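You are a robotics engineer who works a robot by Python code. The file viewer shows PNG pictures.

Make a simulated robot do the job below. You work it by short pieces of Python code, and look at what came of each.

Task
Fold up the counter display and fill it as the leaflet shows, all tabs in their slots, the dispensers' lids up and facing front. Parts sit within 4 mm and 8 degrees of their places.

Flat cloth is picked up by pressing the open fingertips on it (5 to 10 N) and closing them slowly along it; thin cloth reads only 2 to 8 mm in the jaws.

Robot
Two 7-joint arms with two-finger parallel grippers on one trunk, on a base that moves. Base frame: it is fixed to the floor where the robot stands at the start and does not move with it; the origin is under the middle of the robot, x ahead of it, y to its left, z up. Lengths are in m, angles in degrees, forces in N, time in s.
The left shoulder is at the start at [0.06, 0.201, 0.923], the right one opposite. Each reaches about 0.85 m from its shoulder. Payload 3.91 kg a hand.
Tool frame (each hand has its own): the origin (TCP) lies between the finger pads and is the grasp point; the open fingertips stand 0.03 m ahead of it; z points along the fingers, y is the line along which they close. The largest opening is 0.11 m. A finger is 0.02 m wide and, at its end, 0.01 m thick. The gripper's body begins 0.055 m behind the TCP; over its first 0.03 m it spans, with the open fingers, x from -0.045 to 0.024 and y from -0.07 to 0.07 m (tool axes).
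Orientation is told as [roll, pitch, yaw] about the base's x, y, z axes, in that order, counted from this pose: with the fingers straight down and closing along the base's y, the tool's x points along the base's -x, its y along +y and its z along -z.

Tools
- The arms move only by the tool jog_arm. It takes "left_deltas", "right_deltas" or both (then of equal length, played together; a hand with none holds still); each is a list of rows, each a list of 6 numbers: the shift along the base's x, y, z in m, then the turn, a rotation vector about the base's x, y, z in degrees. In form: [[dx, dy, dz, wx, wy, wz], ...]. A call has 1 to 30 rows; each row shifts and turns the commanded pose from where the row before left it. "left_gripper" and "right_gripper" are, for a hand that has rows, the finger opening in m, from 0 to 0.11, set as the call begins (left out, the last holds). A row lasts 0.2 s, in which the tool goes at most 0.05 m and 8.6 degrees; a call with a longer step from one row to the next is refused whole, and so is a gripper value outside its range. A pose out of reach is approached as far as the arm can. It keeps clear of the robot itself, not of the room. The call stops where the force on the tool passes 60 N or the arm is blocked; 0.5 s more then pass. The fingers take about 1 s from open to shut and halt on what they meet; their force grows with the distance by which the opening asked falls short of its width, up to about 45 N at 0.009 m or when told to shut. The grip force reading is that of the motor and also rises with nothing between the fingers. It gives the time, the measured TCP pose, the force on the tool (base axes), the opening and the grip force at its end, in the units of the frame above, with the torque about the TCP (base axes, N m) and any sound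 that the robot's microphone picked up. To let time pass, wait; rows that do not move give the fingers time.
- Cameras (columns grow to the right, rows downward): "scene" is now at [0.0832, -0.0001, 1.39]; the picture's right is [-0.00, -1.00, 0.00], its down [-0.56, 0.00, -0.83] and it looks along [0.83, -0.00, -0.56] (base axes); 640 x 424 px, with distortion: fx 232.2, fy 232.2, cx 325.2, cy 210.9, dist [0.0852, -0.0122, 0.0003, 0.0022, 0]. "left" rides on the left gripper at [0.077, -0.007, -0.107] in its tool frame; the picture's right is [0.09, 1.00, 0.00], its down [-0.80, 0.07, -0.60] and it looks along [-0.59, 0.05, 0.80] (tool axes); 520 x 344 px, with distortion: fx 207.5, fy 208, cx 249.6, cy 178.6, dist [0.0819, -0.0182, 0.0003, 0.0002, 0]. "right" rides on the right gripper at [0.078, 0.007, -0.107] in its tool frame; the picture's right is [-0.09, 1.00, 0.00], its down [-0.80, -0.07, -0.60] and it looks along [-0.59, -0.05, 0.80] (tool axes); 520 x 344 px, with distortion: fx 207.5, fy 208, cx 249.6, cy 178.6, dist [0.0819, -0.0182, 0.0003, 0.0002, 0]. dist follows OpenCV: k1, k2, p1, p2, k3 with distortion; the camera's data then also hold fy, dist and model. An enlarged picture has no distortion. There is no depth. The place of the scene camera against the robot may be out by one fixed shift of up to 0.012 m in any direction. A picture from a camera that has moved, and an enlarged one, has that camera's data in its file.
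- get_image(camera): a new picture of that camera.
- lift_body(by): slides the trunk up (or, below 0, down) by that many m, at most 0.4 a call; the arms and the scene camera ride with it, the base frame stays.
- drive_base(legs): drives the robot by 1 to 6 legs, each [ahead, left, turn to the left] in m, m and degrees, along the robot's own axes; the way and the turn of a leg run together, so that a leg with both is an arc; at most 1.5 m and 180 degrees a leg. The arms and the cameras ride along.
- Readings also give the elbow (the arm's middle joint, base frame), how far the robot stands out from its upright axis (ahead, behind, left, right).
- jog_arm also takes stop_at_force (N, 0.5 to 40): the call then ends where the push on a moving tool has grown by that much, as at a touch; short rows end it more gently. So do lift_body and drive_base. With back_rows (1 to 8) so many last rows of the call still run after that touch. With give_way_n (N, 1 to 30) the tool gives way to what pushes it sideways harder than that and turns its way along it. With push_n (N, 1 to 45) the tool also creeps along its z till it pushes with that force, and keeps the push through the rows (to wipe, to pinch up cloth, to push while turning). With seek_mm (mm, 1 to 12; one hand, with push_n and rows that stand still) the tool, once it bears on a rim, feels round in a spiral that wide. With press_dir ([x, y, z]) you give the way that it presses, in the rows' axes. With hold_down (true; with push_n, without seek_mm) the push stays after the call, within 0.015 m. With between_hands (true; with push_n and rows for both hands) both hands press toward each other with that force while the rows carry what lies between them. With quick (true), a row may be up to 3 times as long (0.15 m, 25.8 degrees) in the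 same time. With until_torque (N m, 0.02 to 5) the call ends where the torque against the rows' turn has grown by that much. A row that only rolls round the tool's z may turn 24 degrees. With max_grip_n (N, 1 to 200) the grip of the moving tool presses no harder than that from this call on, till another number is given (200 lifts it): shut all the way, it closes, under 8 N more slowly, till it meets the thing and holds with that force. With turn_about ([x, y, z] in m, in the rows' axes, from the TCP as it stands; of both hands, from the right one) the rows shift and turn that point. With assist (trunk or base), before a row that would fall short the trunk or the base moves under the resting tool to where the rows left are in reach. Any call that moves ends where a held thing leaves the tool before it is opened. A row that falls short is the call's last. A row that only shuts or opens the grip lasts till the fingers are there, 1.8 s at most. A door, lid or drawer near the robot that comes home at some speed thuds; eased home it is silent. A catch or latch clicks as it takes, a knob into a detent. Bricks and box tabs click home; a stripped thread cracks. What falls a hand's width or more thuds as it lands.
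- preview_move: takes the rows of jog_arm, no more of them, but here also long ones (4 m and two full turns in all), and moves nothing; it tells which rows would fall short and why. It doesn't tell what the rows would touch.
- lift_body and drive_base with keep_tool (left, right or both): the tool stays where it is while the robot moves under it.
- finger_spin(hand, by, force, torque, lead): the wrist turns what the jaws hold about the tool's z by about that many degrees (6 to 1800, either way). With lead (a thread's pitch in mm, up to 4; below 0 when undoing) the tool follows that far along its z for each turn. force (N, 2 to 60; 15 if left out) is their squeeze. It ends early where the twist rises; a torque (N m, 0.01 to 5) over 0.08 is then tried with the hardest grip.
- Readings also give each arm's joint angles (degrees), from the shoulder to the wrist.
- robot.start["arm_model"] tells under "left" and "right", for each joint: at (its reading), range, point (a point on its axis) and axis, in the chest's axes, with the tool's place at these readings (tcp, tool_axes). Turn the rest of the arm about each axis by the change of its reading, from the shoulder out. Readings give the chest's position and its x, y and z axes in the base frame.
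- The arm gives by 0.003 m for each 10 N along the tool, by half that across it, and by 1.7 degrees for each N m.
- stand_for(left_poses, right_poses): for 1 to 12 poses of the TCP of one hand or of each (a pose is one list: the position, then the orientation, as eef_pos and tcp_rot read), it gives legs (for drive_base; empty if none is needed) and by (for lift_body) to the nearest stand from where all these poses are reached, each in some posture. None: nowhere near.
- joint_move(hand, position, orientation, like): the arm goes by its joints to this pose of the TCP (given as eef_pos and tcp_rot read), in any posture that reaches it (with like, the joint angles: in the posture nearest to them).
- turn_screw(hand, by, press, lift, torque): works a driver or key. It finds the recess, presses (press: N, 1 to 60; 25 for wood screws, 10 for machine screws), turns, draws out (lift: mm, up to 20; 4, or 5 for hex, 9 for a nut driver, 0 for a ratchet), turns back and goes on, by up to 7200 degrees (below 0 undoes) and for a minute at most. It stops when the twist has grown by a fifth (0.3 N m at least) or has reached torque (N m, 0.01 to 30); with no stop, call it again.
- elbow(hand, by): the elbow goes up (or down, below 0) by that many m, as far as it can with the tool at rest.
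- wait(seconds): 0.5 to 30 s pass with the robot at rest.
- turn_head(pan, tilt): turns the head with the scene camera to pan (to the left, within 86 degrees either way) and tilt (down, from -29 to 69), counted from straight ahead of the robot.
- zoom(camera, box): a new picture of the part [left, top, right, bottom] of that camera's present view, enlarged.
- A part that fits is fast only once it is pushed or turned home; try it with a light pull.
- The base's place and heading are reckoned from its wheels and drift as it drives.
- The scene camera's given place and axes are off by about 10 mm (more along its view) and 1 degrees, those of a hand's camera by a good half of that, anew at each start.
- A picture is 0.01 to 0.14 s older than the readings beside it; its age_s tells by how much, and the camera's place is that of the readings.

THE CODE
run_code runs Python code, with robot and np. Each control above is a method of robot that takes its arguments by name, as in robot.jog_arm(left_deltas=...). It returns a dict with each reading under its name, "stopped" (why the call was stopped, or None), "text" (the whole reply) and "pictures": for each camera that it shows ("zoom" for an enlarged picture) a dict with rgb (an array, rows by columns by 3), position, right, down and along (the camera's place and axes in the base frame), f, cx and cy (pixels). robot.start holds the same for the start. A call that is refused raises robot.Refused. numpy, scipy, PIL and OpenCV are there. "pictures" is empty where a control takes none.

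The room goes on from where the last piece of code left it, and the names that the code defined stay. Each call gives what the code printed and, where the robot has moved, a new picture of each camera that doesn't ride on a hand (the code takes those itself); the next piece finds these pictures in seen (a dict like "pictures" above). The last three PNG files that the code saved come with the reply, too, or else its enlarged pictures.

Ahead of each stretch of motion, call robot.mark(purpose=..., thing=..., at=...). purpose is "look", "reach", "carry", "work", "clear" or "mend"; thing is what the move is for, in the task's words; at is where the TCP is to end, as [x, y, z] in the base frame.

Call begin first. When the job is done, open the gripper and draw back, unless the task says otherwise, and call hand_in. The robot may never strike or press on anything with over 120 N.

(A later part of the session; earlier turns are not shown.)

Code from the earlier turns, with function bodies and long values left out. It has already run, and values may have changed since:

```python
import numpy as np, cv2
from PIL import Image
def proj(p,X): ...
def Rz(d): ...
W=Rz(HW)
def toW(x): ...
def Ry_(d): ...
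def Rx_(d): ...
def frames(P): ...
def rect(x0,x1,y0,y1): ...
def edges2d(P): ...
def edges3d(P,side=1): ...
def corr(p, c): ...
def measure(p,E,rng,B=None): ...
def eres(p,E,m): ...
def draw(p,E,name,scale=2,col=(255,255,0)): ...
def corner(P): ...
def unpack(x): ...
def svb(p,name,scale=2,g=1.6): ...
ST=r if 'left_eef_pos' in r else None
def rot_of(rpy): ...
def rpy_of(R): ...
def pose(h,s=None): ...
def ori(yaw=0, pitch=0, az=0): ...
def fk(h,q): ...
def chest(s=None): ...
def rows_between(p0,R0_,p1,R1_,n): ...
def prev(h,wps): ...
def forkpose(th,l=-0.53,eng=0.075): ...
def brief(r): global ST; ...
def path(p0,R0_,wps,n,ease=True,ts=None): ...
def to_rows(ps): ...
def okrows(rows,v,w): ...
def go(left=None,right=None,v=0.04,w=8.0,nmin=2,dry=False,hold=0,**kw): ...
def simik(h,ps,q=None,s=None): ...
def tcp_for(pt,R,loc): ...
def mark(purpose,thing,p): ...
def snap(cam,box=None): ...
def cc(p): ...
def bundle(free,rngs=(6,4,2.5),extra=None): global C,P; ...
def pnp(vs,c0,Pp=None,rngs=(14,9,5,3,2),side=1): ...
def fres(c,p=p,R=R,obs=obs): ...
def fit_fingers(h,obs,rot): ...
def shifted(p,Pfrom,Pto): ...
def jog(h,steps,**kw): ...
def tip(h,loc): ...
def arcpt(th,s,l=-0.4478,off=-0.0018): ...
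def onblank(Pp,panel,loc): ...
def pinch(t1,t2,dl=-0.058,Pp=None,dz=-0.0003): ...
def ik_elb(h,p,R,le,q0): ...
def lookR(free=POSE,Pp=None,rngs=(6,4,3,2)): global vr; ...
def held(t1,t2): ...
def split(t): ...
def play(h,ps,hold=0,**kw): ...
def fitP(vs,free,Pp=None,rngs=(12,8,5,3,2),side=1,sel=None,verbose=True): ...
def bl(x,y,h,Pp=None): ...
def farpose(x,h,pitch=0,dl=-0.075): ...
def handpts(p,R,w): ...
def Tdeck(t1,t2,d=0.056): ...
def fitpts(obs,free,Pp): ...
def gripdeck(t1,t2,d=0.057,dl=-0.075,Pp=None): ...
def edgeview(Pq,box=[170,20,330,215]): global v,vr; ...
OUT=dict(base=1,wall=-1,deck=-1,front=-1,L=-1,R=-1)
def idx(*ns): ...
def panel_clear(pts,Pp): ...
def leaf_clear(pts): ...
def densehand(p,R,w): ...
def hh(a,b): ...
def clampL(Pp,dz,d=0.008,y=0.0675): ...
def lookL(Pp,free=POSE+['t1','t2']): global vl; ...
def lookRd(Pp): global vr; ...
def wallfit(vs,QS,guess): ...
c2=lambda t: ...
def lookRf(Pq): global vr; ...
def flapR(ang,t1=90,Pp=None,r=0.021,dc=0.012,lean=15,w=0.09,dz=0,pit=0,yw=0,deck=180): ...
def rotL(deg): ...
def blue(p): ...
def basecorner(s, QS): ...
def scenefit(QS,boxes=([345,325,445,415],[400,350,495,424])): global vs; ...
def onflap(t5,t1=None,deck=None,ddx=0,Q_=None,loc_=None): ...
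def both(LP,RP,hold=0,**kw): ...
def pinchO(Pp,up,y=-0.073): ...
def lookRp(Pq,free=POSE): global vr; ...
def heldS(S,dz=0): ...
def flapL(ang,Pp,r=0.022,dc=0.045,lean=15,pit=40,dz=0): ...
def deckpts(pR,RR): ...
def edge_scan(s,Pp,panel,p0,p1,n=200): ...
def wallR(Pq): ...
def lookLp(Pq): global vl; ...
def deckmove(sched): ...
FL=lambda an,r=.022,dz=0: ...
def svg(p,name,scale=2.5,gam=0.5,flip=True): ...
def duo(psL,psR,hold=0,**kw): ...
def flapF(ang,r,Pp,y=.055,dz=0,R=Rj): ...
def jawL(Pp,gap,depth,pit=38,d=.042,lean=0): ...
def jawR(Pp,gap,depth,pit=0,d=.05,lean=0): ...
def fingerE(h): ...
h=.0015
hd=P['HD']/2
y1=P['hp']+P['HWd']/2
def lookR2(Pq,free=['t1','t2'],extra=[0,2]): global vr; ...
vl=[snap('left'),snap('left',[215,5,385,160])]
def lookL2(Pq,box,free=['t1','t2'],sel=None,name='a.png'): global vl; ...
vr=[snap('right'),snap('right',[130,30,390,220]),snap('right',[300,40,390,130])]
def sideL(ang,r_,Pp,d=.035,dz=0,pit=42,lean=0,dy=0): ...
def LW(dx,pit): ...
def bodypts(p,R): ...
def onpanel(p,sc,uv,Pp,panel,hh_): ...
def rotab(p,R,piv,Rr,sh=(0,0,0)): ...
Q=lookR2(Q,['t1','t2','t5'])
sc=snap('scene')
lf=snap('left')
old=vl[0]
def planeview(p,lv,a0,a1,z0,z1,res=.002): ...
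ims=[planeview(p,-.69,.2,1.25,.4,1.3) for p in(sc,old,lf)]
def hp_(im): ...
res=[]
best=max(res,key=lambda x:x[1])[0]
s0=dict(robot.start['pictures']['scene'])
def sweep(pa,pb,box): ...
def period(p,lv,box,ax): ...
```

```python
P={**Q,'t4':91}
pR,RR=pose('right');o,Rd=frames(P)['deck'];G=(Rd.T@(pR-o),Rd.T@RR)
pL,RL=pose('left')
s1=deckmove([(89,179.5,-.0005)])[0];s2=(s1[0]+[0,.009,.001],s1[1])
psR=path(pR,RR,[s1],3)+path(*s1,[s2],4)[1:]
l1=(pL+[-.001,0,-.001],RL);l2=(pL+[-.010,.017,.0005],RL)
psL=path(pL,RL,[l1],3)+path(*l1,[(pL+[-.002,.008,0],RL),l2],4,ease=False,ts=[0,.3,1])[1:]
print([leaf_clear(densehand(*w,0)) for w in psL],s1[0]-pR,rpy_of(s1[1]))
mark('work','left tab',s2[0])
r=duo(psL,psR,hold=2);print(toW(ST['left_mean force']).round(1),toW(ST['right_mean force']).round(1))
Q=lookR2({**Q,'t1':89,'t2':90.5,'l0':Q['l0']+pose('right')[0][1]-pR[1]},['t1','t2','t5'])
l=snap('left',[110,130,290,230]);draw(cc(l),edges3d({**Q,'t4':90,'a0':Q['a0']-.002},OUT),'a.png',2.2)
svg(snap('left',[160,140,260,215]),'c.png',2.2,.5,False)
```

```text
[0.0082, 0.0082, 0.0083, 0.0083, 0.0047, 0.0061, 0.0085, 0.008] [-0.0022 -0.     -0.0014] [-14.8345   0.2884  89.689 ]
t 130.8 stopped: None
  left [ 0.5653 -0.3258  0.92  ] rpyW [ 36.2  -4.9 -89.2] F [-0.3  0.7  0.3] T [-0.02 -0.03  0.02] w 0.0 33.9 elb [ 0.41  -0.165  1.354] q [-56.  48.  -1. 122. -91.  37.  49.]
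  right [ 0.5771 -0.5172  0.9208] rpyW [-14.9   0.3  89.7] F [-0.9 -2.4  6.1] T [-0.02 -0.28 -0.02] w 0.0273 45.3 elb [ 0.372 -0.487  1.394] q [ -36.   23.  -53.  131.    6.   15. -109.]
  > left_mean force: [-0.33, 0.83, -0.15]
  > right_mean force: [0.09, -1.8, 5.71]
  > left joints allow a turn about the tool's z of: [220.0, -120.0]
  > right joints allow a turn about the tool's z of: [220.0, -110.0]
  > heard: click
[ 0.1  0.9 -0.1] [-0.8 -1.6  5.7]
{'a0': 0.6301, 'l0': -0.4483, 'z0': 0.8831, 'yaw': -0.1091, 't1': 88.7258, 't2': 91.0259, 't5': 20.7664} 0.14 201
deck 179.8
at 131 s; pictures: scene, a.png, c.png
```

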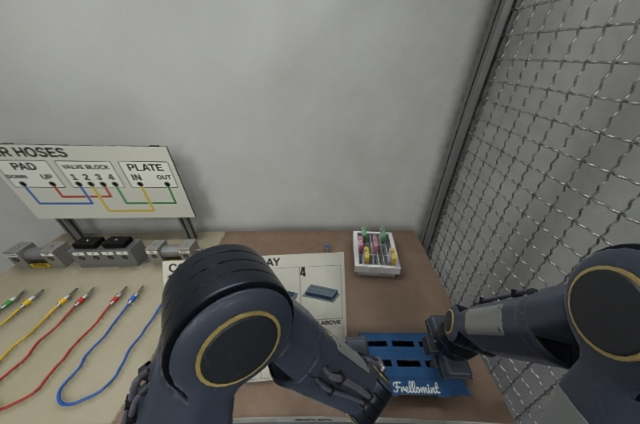

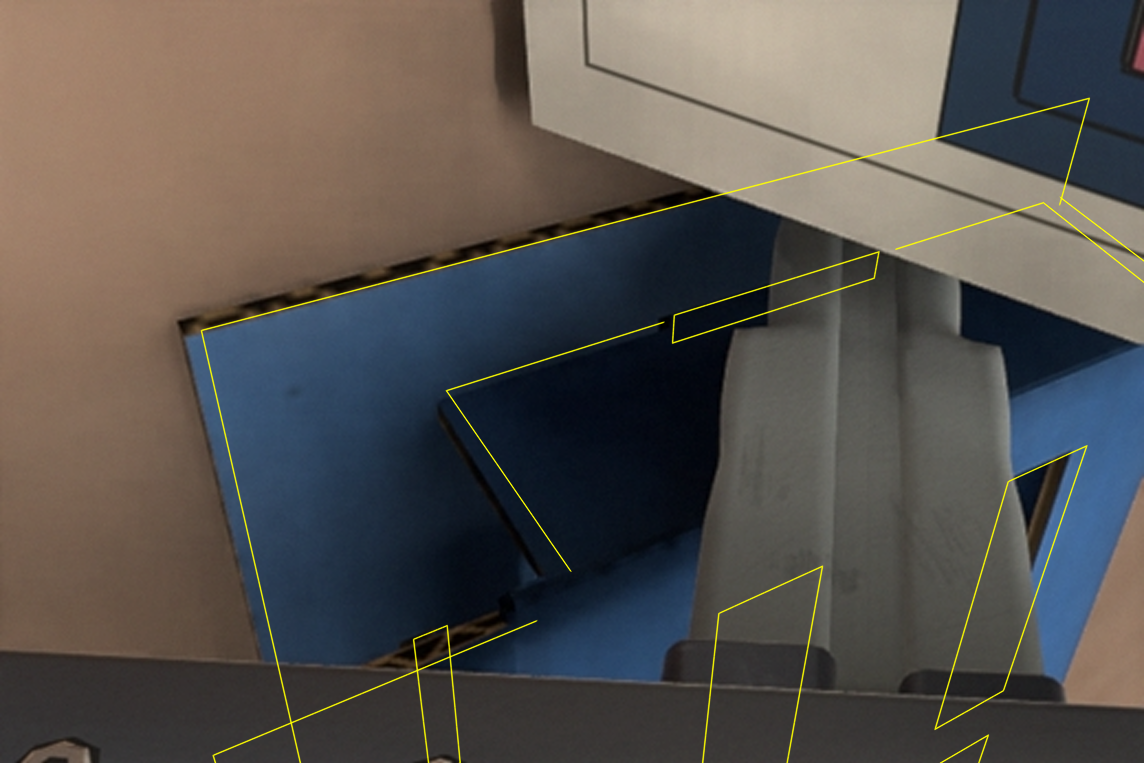

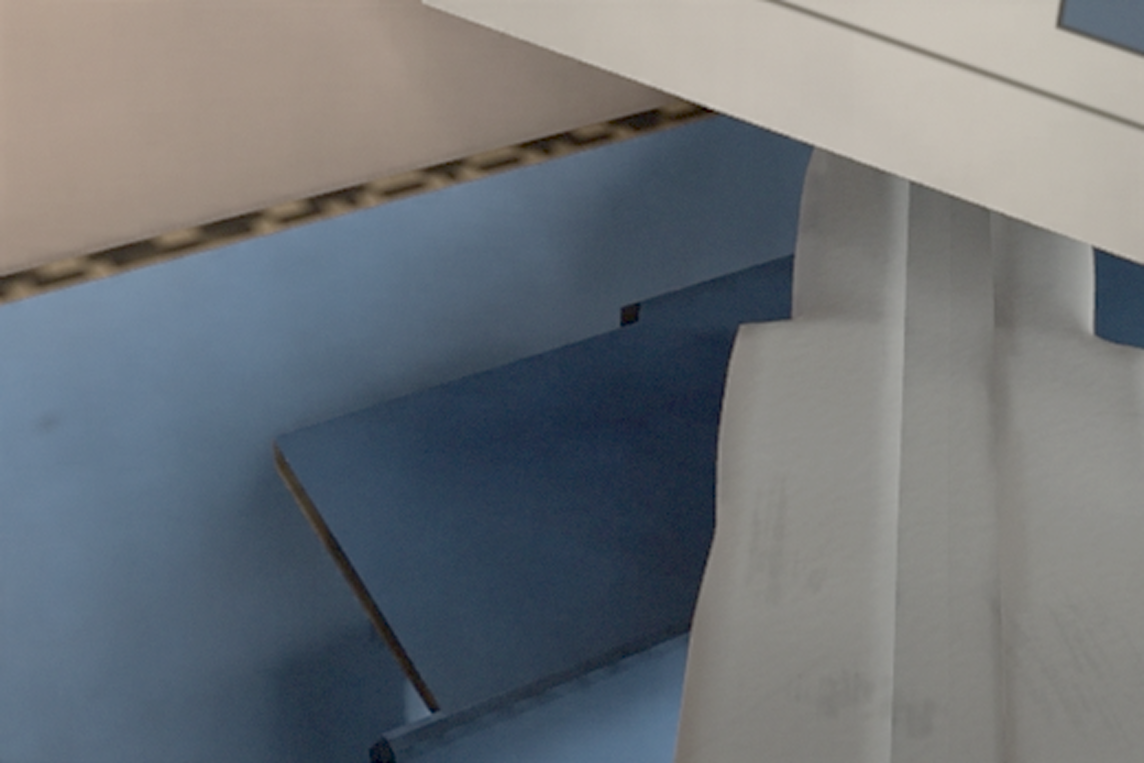

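```python
P={**Q,'t4':90}
def sideR(ang,r_,Pp,d=.056,dz=0,lean=0,dy=0):
    x,_=onblank({**Pp,'t5':ang},'R',[d-Pp['DD']/2,-r_,-.0015]);R=Rz(Pp['yaw'])@Rx_(lean)@ori(90)
    return tcp_for(x+[0,dy,dz],R,[-.0085,0,.028]),R
pR,RR=pose('right');c=onblank(P,'deck',[(P['h1']+P['h2'])/2,0,0])[0];c[1]=pR[1];print(RR.T@(c-pR))
def thru(ang,zz): R=ori(89.7,-ang);return tcp_for(c,R,[0,0,zz]),R
print(rpy_of(thru(-15,0)[1]))
e=sideR(21,.018,P,dz=.009,lean=-8)
wR=[thru(-13,.02),thru(-8,.041),(e[0]+[0,.016,.007],e[1]),e]
psR=[(pR,RR)]+path(pR,RR,wR,10,ts=[0,.18,.42,.8,1])
print([(densehand(*w,.05)[:,1].min().round(3),densehand(*w,.033)[:,2].min().round(3),w[0][1].round(3)) for w in psR]);print(robot.preview_move(right_deltas=to_rows(psR+[sideR(60,.025,P,lean=-4),sideR(90,.024,P,lean=4)]))['text'])
mark('reach','right flap',e[0])
r=duo(None,psR,right_gripper=.033)
rr=snap('right');draw(cc(rr),edges3d(P,OUT),'a.png',2.2)
zs=snap('scene',[340,290,560,424]);svb(zs,'b.png',2.2,1.4)
```

```text
[-0.0001 -0.0026  0.0082]
[-14.9998  -0.0776  89.7102]
[(np.float64(-0.617), np.float64(0.885), np.float64(-0.517)), (np.float64(-0.617), np.float64(0.885), np.float64(-0.517)), (np.float64(-0.617), np.float64(0.887), np.float64(-0.517)), (np.float64(-0.617), np.float64(0.892), np.float64(-0.517)), (np.float64(-0.617), np.float64(0.904), np.float64(-0.517)), (np.float64(-0.617), np.float64(0.919), np.float64(-0.517)), (np.float64(-0.619), np.float64(0.921), np.float64(-0.521)), (np.float64(-0.632), np.float64(0.922), np.float64(-0.54)), (np.float64(-0.648), np.float64(0.922), np.float64(-0.56)), (np.float64(-0.659), np.float64(0.92), np.float64(-0.572)), (np.float64(-0.665), np.float64(0.917), np.float64(-0.578)), (np.float64(-0.666), np.float64(0.915), np.float64(-0.58))]
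every row is in reach
t 134.1 stopped: None
  left [ 0.5653 -0.3259  0.9199] rpyW [ 36.1  -4.9 -89.2] F [-0.1 -0.5  0. ] T [ 0.01 -0.01 -0.02] w 0.0 33.7 elb [ 0.407 -0.165  1.359] q [-56.  48.  -1. 122. -91.  37.  49.]
  right [ 0.5751 -0.579   0.9476] rpyW [ 0.7  7.8 89.8] F [-0.   0.1 -0.1] T [0.01 0.02 0.  ] w 0.0331 0.0 elb [ 0.39  -0.46   1.387] q [ -38.   28.  -63.  118.   -2.   38. -107.]
  > right joints allow a turn about the tool's z of: [150.0, -90.0]
at 134 s; pictures: scene, a.png, b.png
```

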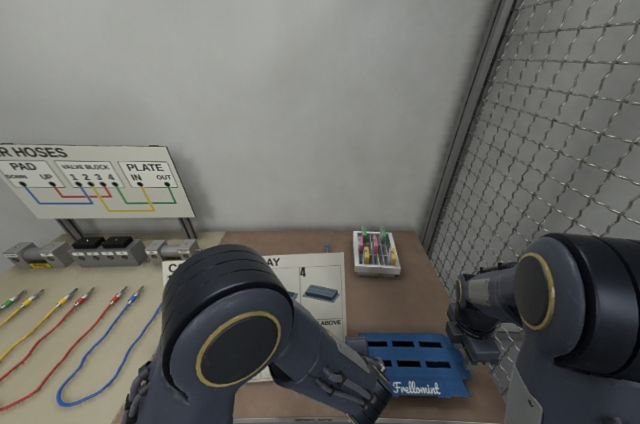

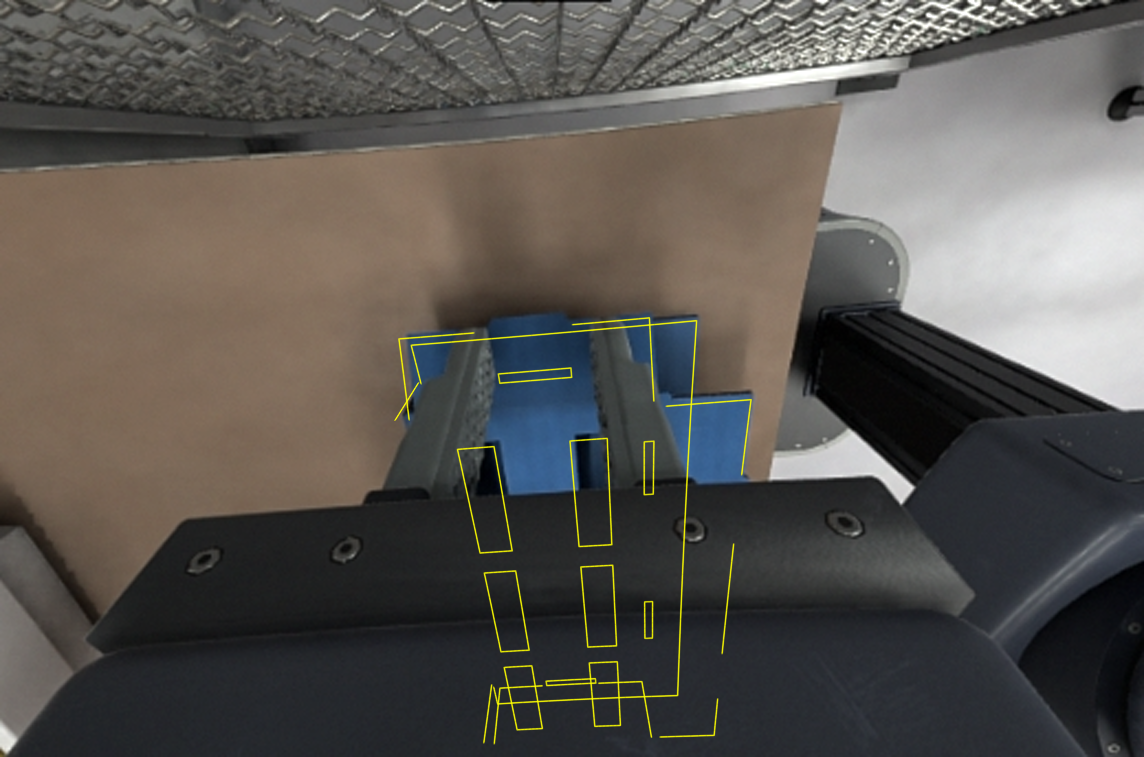

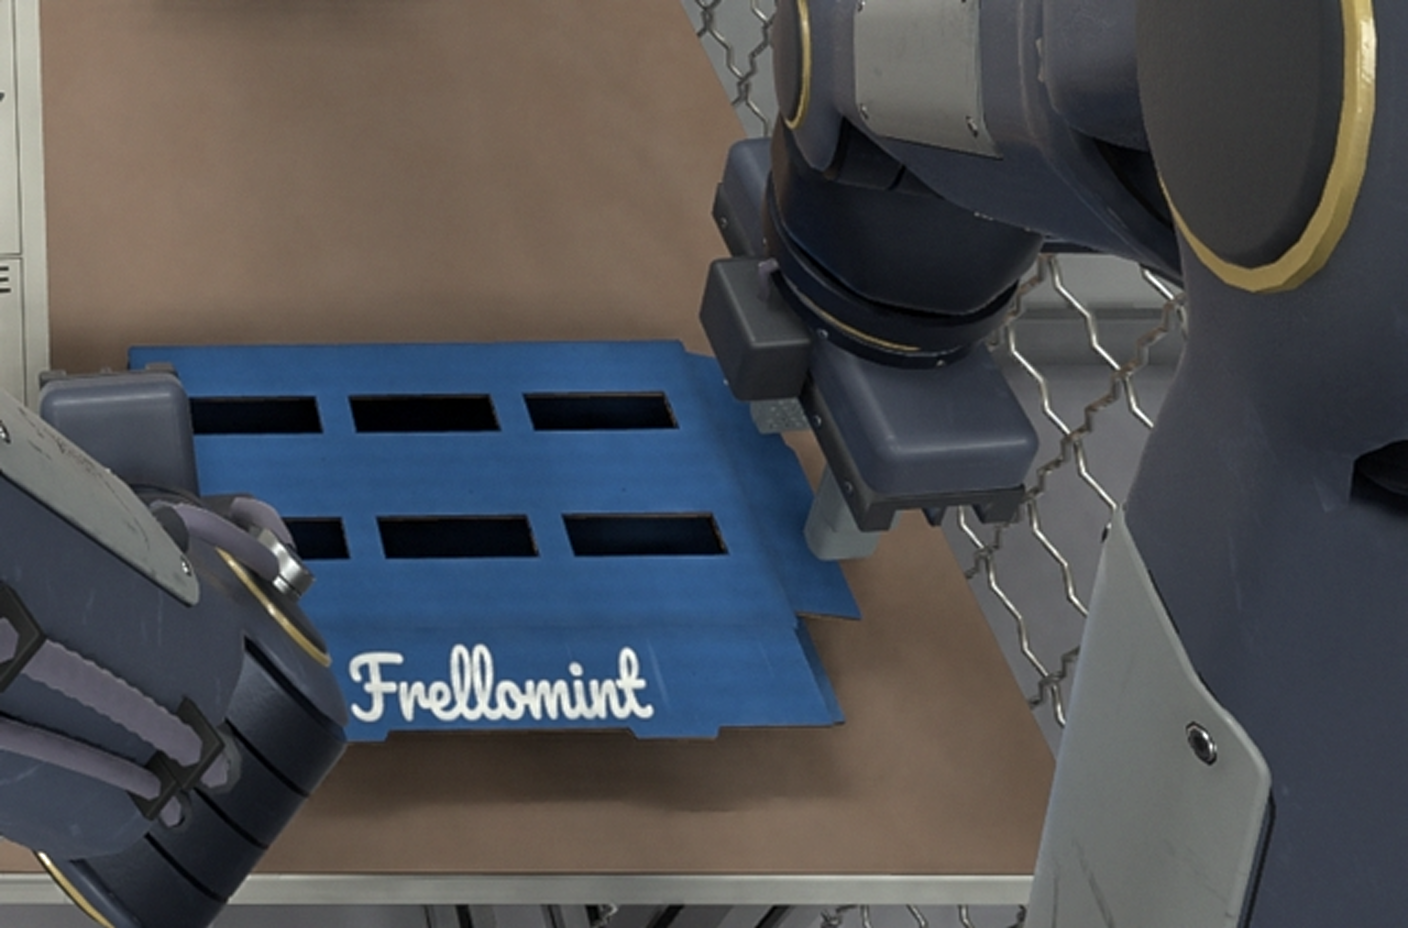

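```python
def lookR3(Pq,box=[170,120,360,222],free=[],sel=None,name='a.png'):
    global vr
    vr=[snap('right'),snap('right',box)]
    Q=fitP([cc(p) for p in vr],['a0','l0','yaw']+free,Pq,rngs=(8,6,4,3,2),side=OUT,sel=sel or idx('deck','R','front')+[0,2,4])
    draw(cc(vr[1]),edges3d(Q,OUT),name,2.2);return Q
P=lookR3({**P,'l0':P['l0']-.002,'a0':P['a0']-.001,'t1':90,'t2':90})
pR,RR=pose('right');pL,RL=pose('left')
wR=[sideR(a,r_,P,d=.055,lean=ln,dy=dy) for a,r_,ln,dy in((21,.017,-8,0),(45,.021,-6,0),(58,.025,-4,.001),(66,.026,-2,.003))]
psR=path(pR,RR,wR,8,ts=[0,.3,.6,.82,1])
print([densehand(*w,.05)[:,1].min().round(3) for w in psR])
mark('work','right flap',wR[-1][0])
r=duo(None,psR,hold=2,right_gripper=.048);print(toW(ST['left_mean force']).round(1),toW(ST['right_mean force']).round(1))
Q=lookR3({**P,'t5':60,'l0':P['l0']+.001},sel=idx('deck','front')+[0,2,4])
svg(snap('right',[185,115,325,210]),'b.png',2.2,.6,False)
svg(snap('left',[160,140,260,215]),'c.png',2.2,.5,False)
```

```text
{'a0': 0.6283, 'l0': -0.4495, 'yaw': 0.2054} 0.63 168
[np.float64(-0.666), np.float64(-0.666), np.float64(-0.667), np.float64(-0.668), np.float64(-0.67), np.float64(-0.672), np.float64(-0.673), np.float64(-0.673), np.float64(-0.673)]
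t 136.2 stopped: None
  left [ 0.5657 -0.3241  0.9172] rpyW [ 36.1  -4.7 -89.1] F [-0.7  5.6  0.4] T [ 0.07  0.04 -0.06] w 0.0 33.9 elb [ 0.409 -0.165  1.358] q [-56.  48.  -1. 122. -91.  37.  49.]
  right [ 0.5738 -0.5774  0.9181] rpyW [ 0.2  2.3 90.3] F [ 0.1 -9.7  5.5] T [-0.19  0.07  0.05] w 0.0483 0.0 elb [ 0.414 -0.485  1.377] q [ -27.   28.  -54.  119.    3.   35. -114.]
  > left_mean force: [-3.76, 5.4, 1.72]
  > right_mean force: [4.65, -7.36, 4.49]
  > right joints allow a turn about the tool's z of: [210.0, -90.0]
[-0.4  6.6  1.7] [ 0.2 -8.7  4.5]
{'a0': 0.6288, 'l0': -0.4447, 'yaw': 0.5114} 0.42 110
at 136 s; pictures: scene, a.png, b.png, c.png
```

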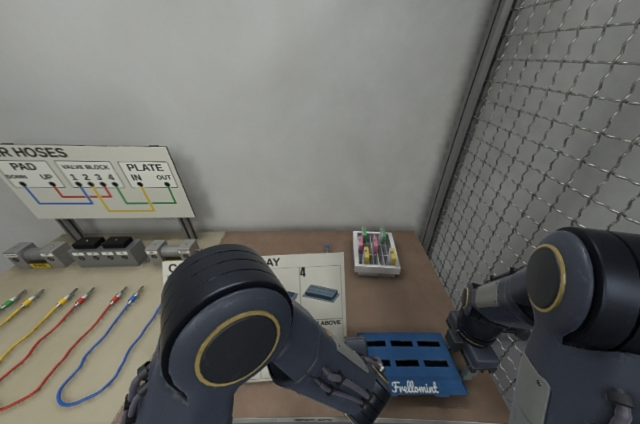

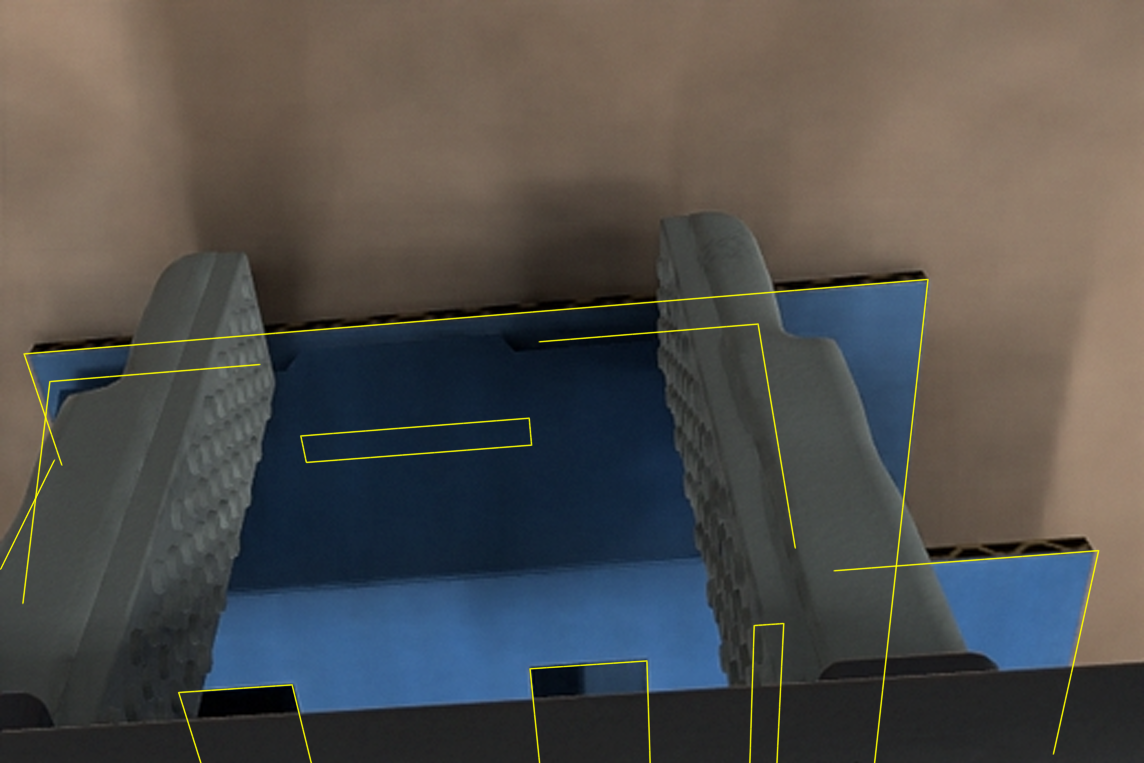

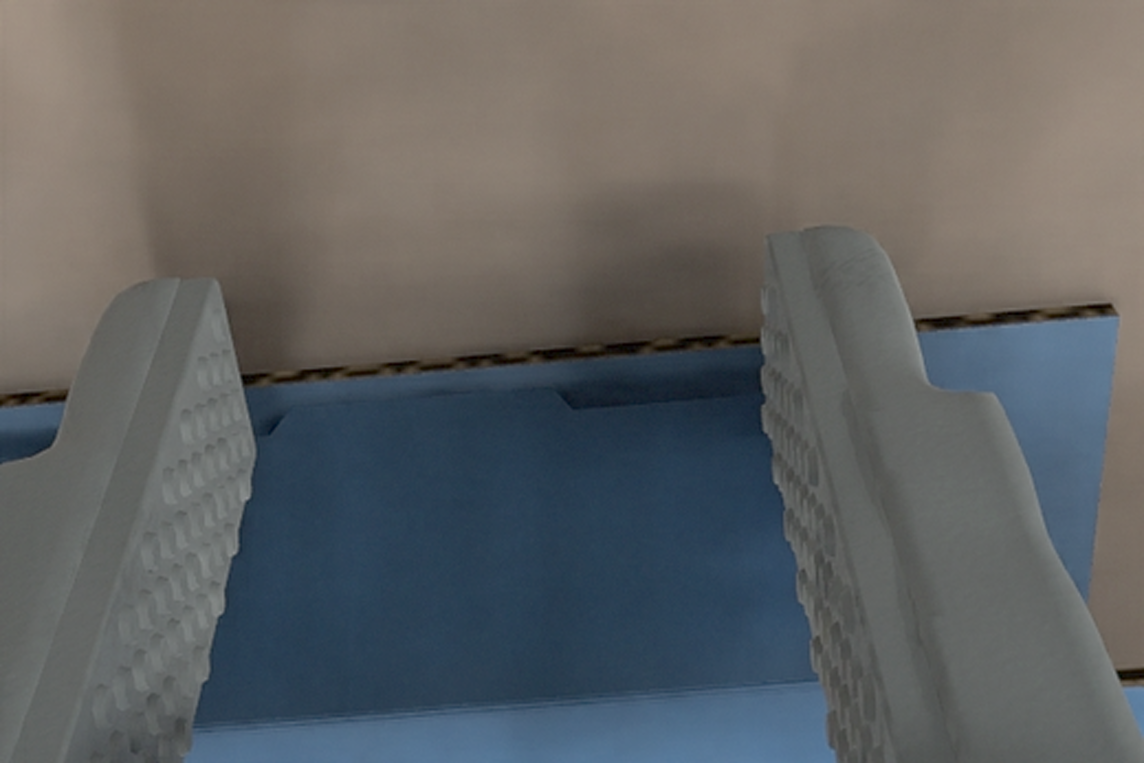

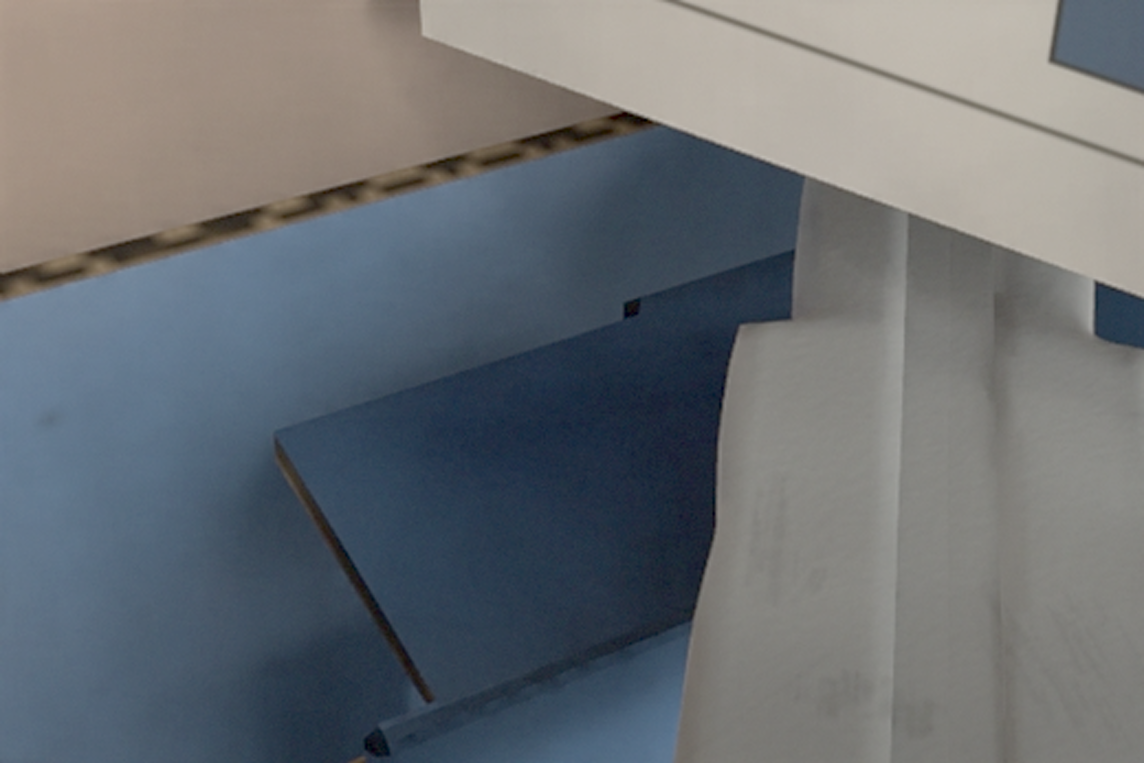

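```python
pR,RR=pose('right');pL,RL=pose('left');xR=pR+RR@[-.0085,0,.028]
wR=[rotab(pR,RR,xR,Rx_(3),(0,.006,.002))];wL=[(pL+[0,-.004,.002],RL)]
mark('work','right tab',wR[-1][0])
r=duo(path(pL,RL,wL,5),path(pR,RR,wR,5),hold=2);print(toW(ST['left_mean force']).round(1),toW(ST['right_mean force']).round(1))
Q=lookR3({**Q,'t5':75},sel=idx('deck','front')+[0,2,4])
svg(snap('right',[185,115,325,210]),'b.png',2.2,.6,False)
svg(snap('left',[160,140,260,215]),'c.png',2.2,.5,False)
```

```text
t 138.0 stopped: None
  left [ 0.5661 -0.3244  0.9172] rpyW [ 36.1  -4.3 -89. ] F [-1.6 17.2  5.7] T [ 0.09  0.03 -0.06] w 0.0 34.1 elb [ 0.408 -0.167  1.359] q [-56.  48.  -1. 121. -90.  37.  48.]
  right [ 0.5732 -0.5766  0.9216] rpyW [ 0.   0.  90.3] F [  0.2 -18.8   8.9] T [-0.48 -0.03 -0.02] w 0.0483 0.2 elb [ 0.406 -0.497  1.382] q [ -25.   26.  -52.  118.    4.   36. -116.]
  > left_mean force: [-9.59, 13.62, 5.59]
  > right_mean force: [9.48, -15.7, 8.99]
  > left joints allow a turn about the tool's z of: [220.0, -120.0]
  > right joints allow a turn about the tool's z of: [220.0, -80.0]
[-1.2 16.6  5.6] [  0.  -18.3   9. ]
{'a0': 0.6308, 'l0': -0.4453, 'yaw': 0.1549} 0.48 129
at 138 s; pictures: scene, a.png, b.png, c.png
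```

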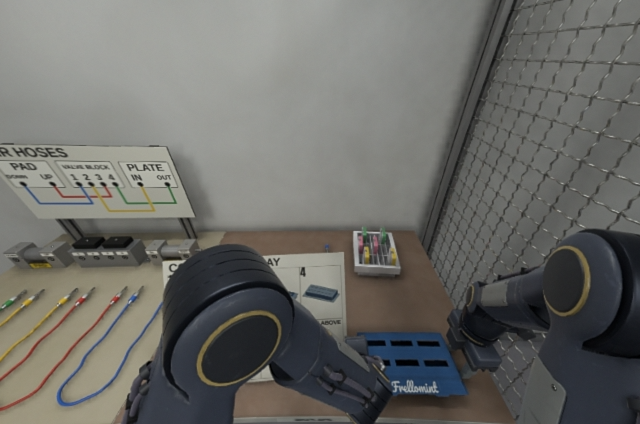

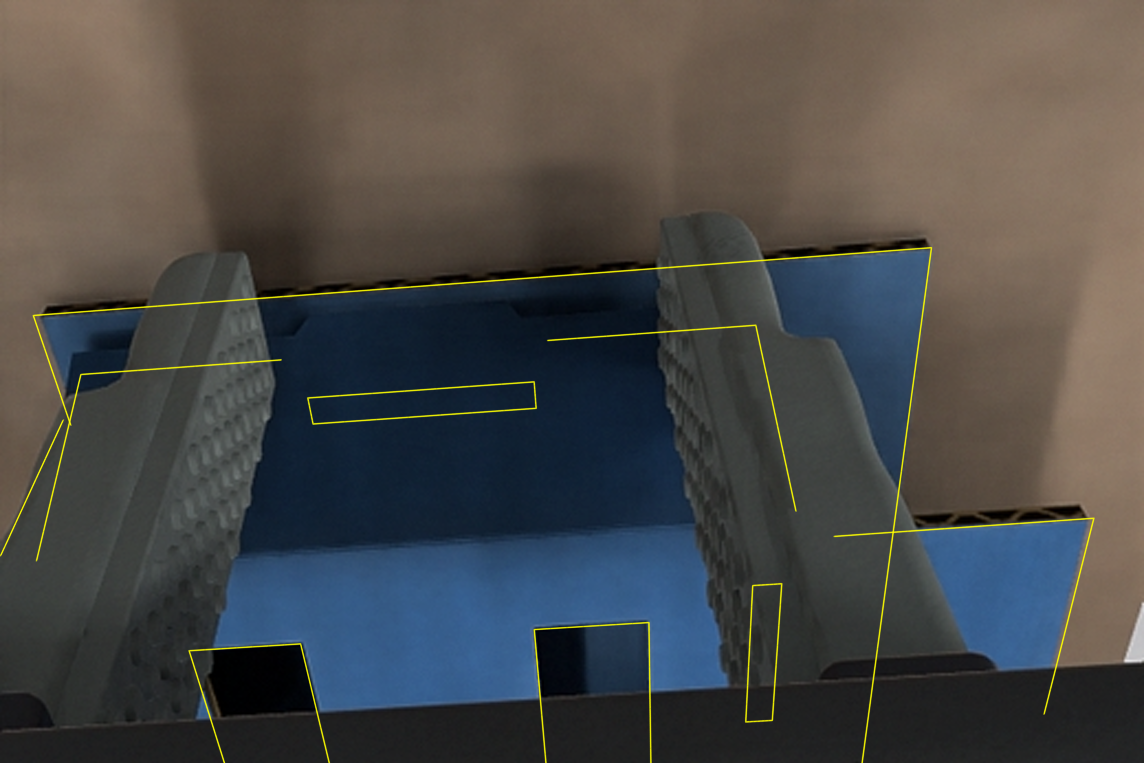

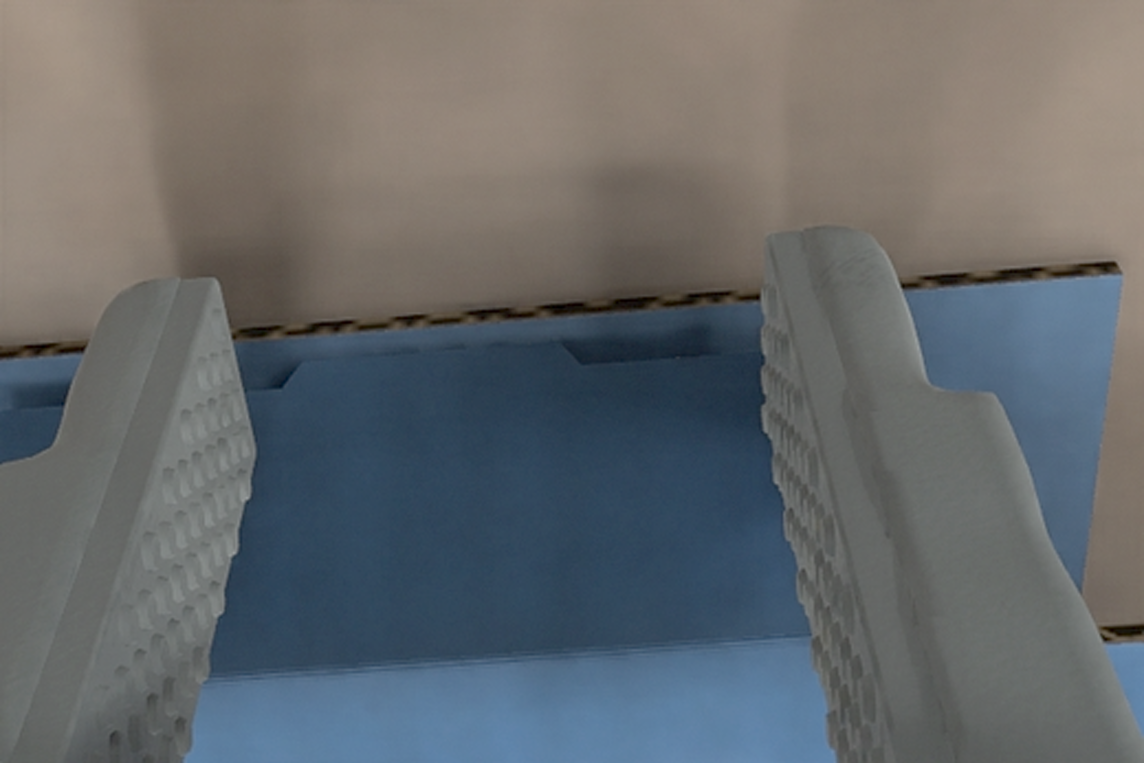

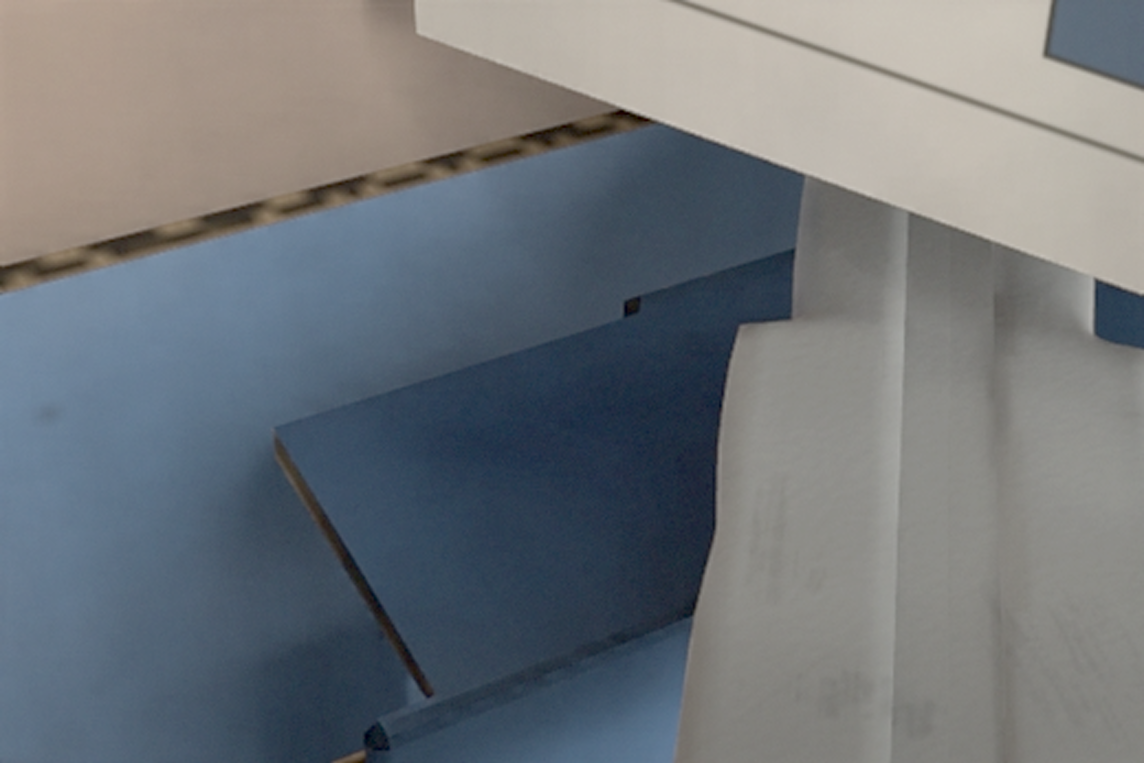

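```python
pR,RR=pose('right');pL,RL=pose('left')
wR=[(pR+[0,.001,.003],RR)];wL=[(pL+[0,-.001,.0035],RL)]
mark('work','right tab',wR[-1][0])
r=duo(path(pL,RL,wL,4),path(pR,RR,wR,4),hold=2);print(toW(ST['left_mean force']).round(1),toW(ST['right_mean force']).round(1))
Q=lookR3({**Q,'t5':70},sel=idx('deck','front')+[0,2,4])
svg(snap('right',[185,115,325,210]),'b.png',2.2,.6,False)
svg(snap('left',[160,140,260,215]),'c.png',2.2,.5,False)
```

```text
t 139.4 stopped: None
  left [ 0.5663 -0.3235  0.922 ] rpyW [ 35.9  -4.3 -89. ] F [-1.8 15.9  1.1] T [ 0.2  -0.02 -0.01] w 0.0 34.1 elb [ 0.407 -0.161  1.359] q [-56.  47.  -1. 121. -89.  37.  46.]
  right [ 0.5738 -0.5748  0.9248] rpyW [ 0.  -0.1 90.3] F [  0.3 -15.2   6.1] T [-0.43 -0.03  0.01] w 0.0483 0.1 elb [ 0.403 -0.495  1.381] q [ -25.   26.  -52.  118.    4.   37. -116.]
  > left_mean force: [-8.63, 12.12, 0.24]
  > right_mean force: [7.99, -13.63, 6.9]
  > left joints allow a turn about the tool's z of: [220.0, -120.0]
  > right joints allow a turn about the tool's z of: [220.0, -80.0]
[-1.2 14.8  0.2] [ -0.2 -15.8   6.9]
{'a0': 0.632, 'l0': -0.446, 'yaw': -0.0815} 0.4 134
at 139 s; pictures: scene, a.png, b.png, c.png
```

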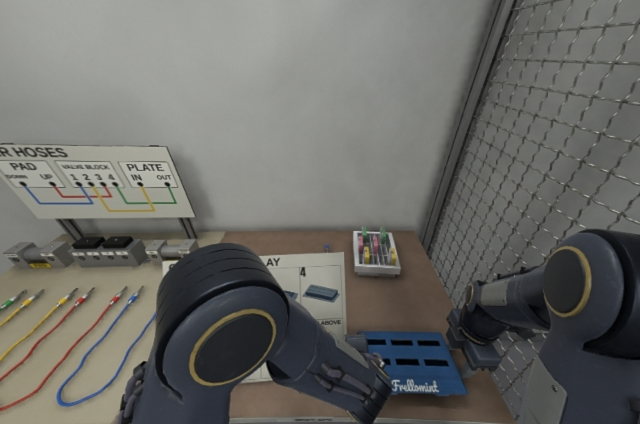

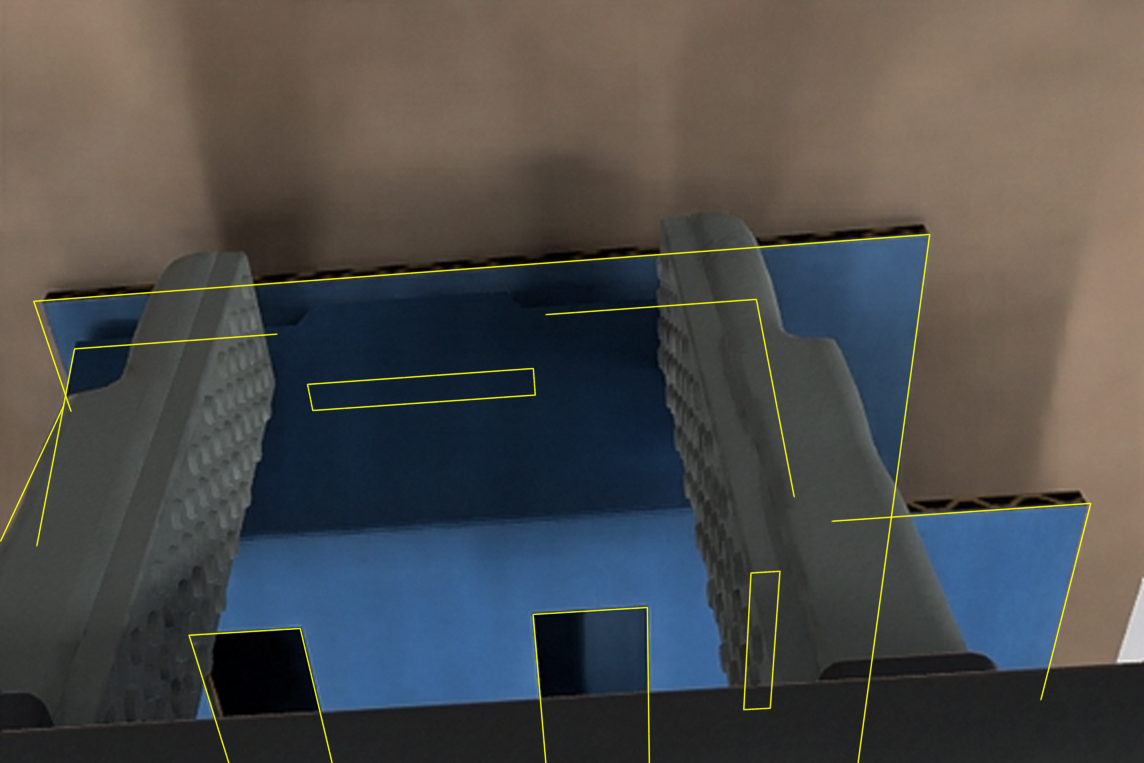

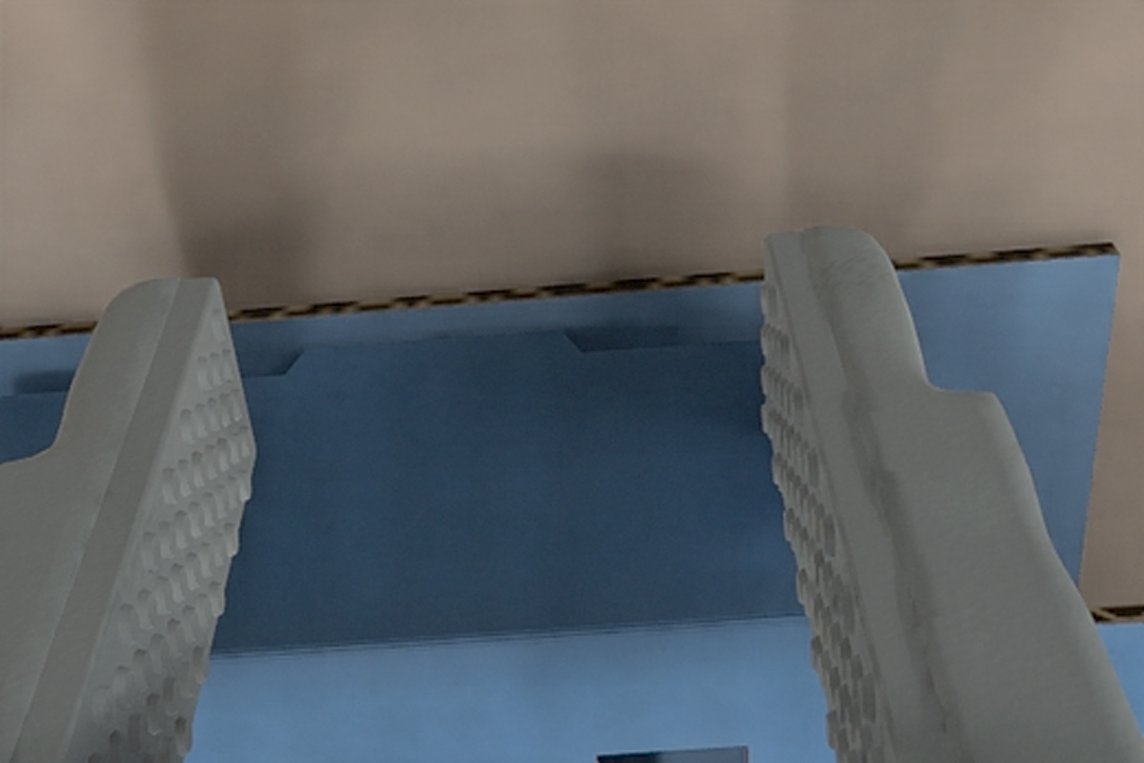

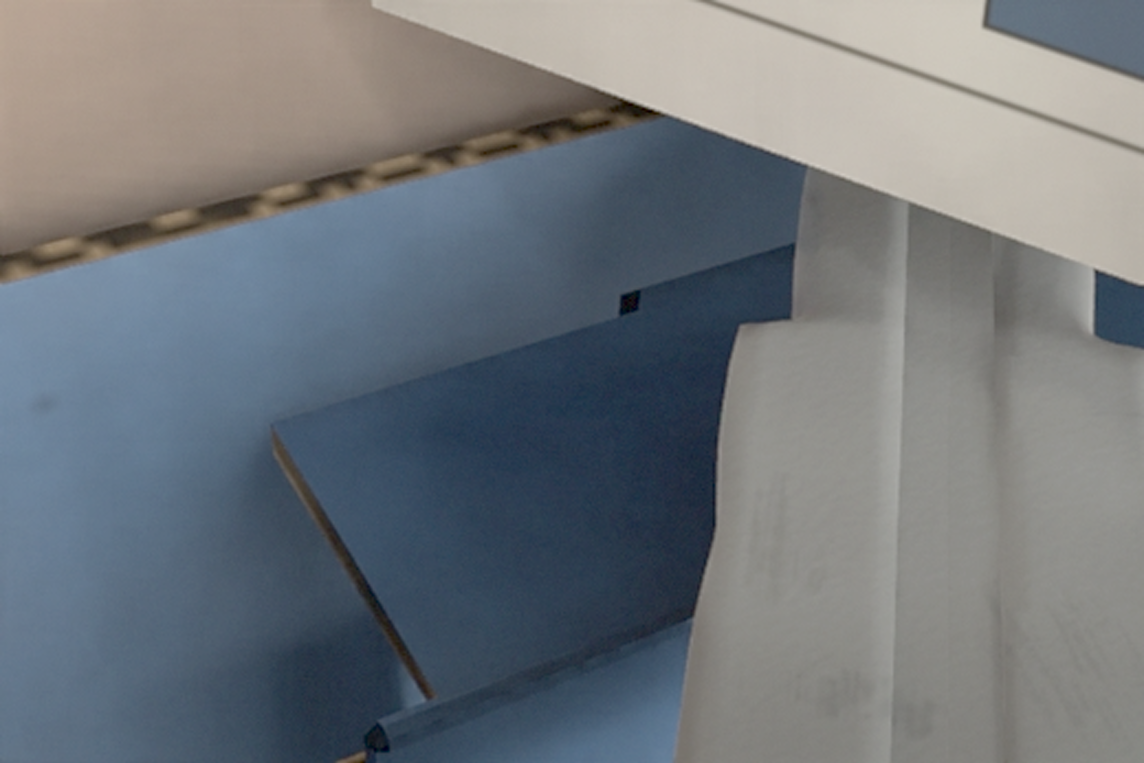

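```python
for lv in(-.69,-.70,-.71,-.72):
    print(lv,[period(rr,lv,(.42,.72,.55,.80),ax) for ax in(0,1)])
Image.fromarray(planeview(rr,-.71,.3,.85,.3,.95,.001)).save('a.png')
z=snap('right',[185,115,325,210])
obs=[(z,2.2,'base',[-P['BD'],-P['BW']/2,h],[1120,253]),(z,2.2,'R',[.0125,-.0332,-h],[565,332]),(z,2.2,'R',[-.0125,-.0332,-h],[303,351]),(z,2.2,'deck',[P['h2']-hd,-y1,-h],[597,756]),(z,2.2,'deck',[P['h2']+hd,-y1,-h],[748,746])]
Q=fitpts(obs,['a0','l0','t5'],Q)
```

```text
-0.69 [np.float64(0.038), np.float64(0.038)]
-0.7 [np.float64(0.0402), np.float64(0.04775)]
-0.71 [np.float64(0.04735), np.float64(0.05005)]
-0.72 [np.float64(0.0543), np.float64(0.05495)]
{'a0': np.float64(0.6319), 'l0': np.float64(-0.4461), 't5': np.float64(67.2959)} [ 0.7  0.9 -8.2 -0.4  7.9 -1.3 -0.1 -0.3 -0.2  0.5]
at 139 s; pictures: a.png
```

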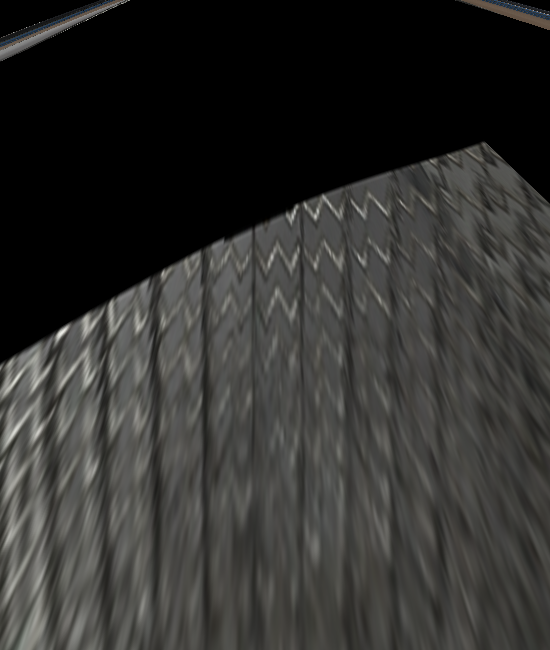

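```python
def sidelook(Q):
    print(toW(ST['left_mean force']).round(1),toW(ST['right_mean force']).round(1))
    svg(snap('right',[185,115,325,210]),'b.png',2,.6,False)
    svg(snap('left',[160,140,260,215]),'c.png',2,.5,False)
pR,RR=pose('right');pL,RL=pose('left');xR=pR+RR@[-.0085,0,.028]
wR=[rotab(pR,RR,xR,Rx_(1.5),(0,-.001,-.0065)),rotab(pR,RR,xR,Rx_(3.5),(0,.005,-.007))];wL=[(pL+[0,0,-.003],RL),(pL+[0,-.005,-.001],RL)]
mark('work','right tab',wR[-1][0])
r=duo(path(pL,RL,wL,7,ts=[0,.4,1]),path(pR,RR,wR,7,ts=[0,.4,1]),hold=2);sidelook(Q)
```

```text
t 141.3 stopped: None
  left [ 0.5684 -0.3237  0.9201] rpyW [ 35.7  -3.9 -88.5] F [ 0.9 29.5  1.7] T [ 0.31  0.13 -0.04] w 0.0 34.4 elb [ 0.409 -0.162  1.357] q [-56.  48.  -1. 121. -88.  38.  46.]
  right [ 0.5748 -0.5792  0.9184] rpyW [-0.4 -2.7 90.3] F [ -0.4 -30.6  13.6] T [-0.74  0.06  0.2 ] w 0.0483 0.5 elb [ 0.406 -0.504  1.375] q [ -20.   26.  -49.  117.    6.   37. -120.]
  > left_mean force: [-14.31, 24.0, 1.71]
  > right_mean force: [15.5, -26.44, 13.29]
  > left joints allow a turn about the tool's z of: [210.0, -120.0]
  > right joints allow a turn about the tool's z of: [240.0, -80.0]
[ 0.1 27.9  1.7] [ -0.3 -30.6  13.3]
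at 141 s; pictures: scene, b.png, c.png
```

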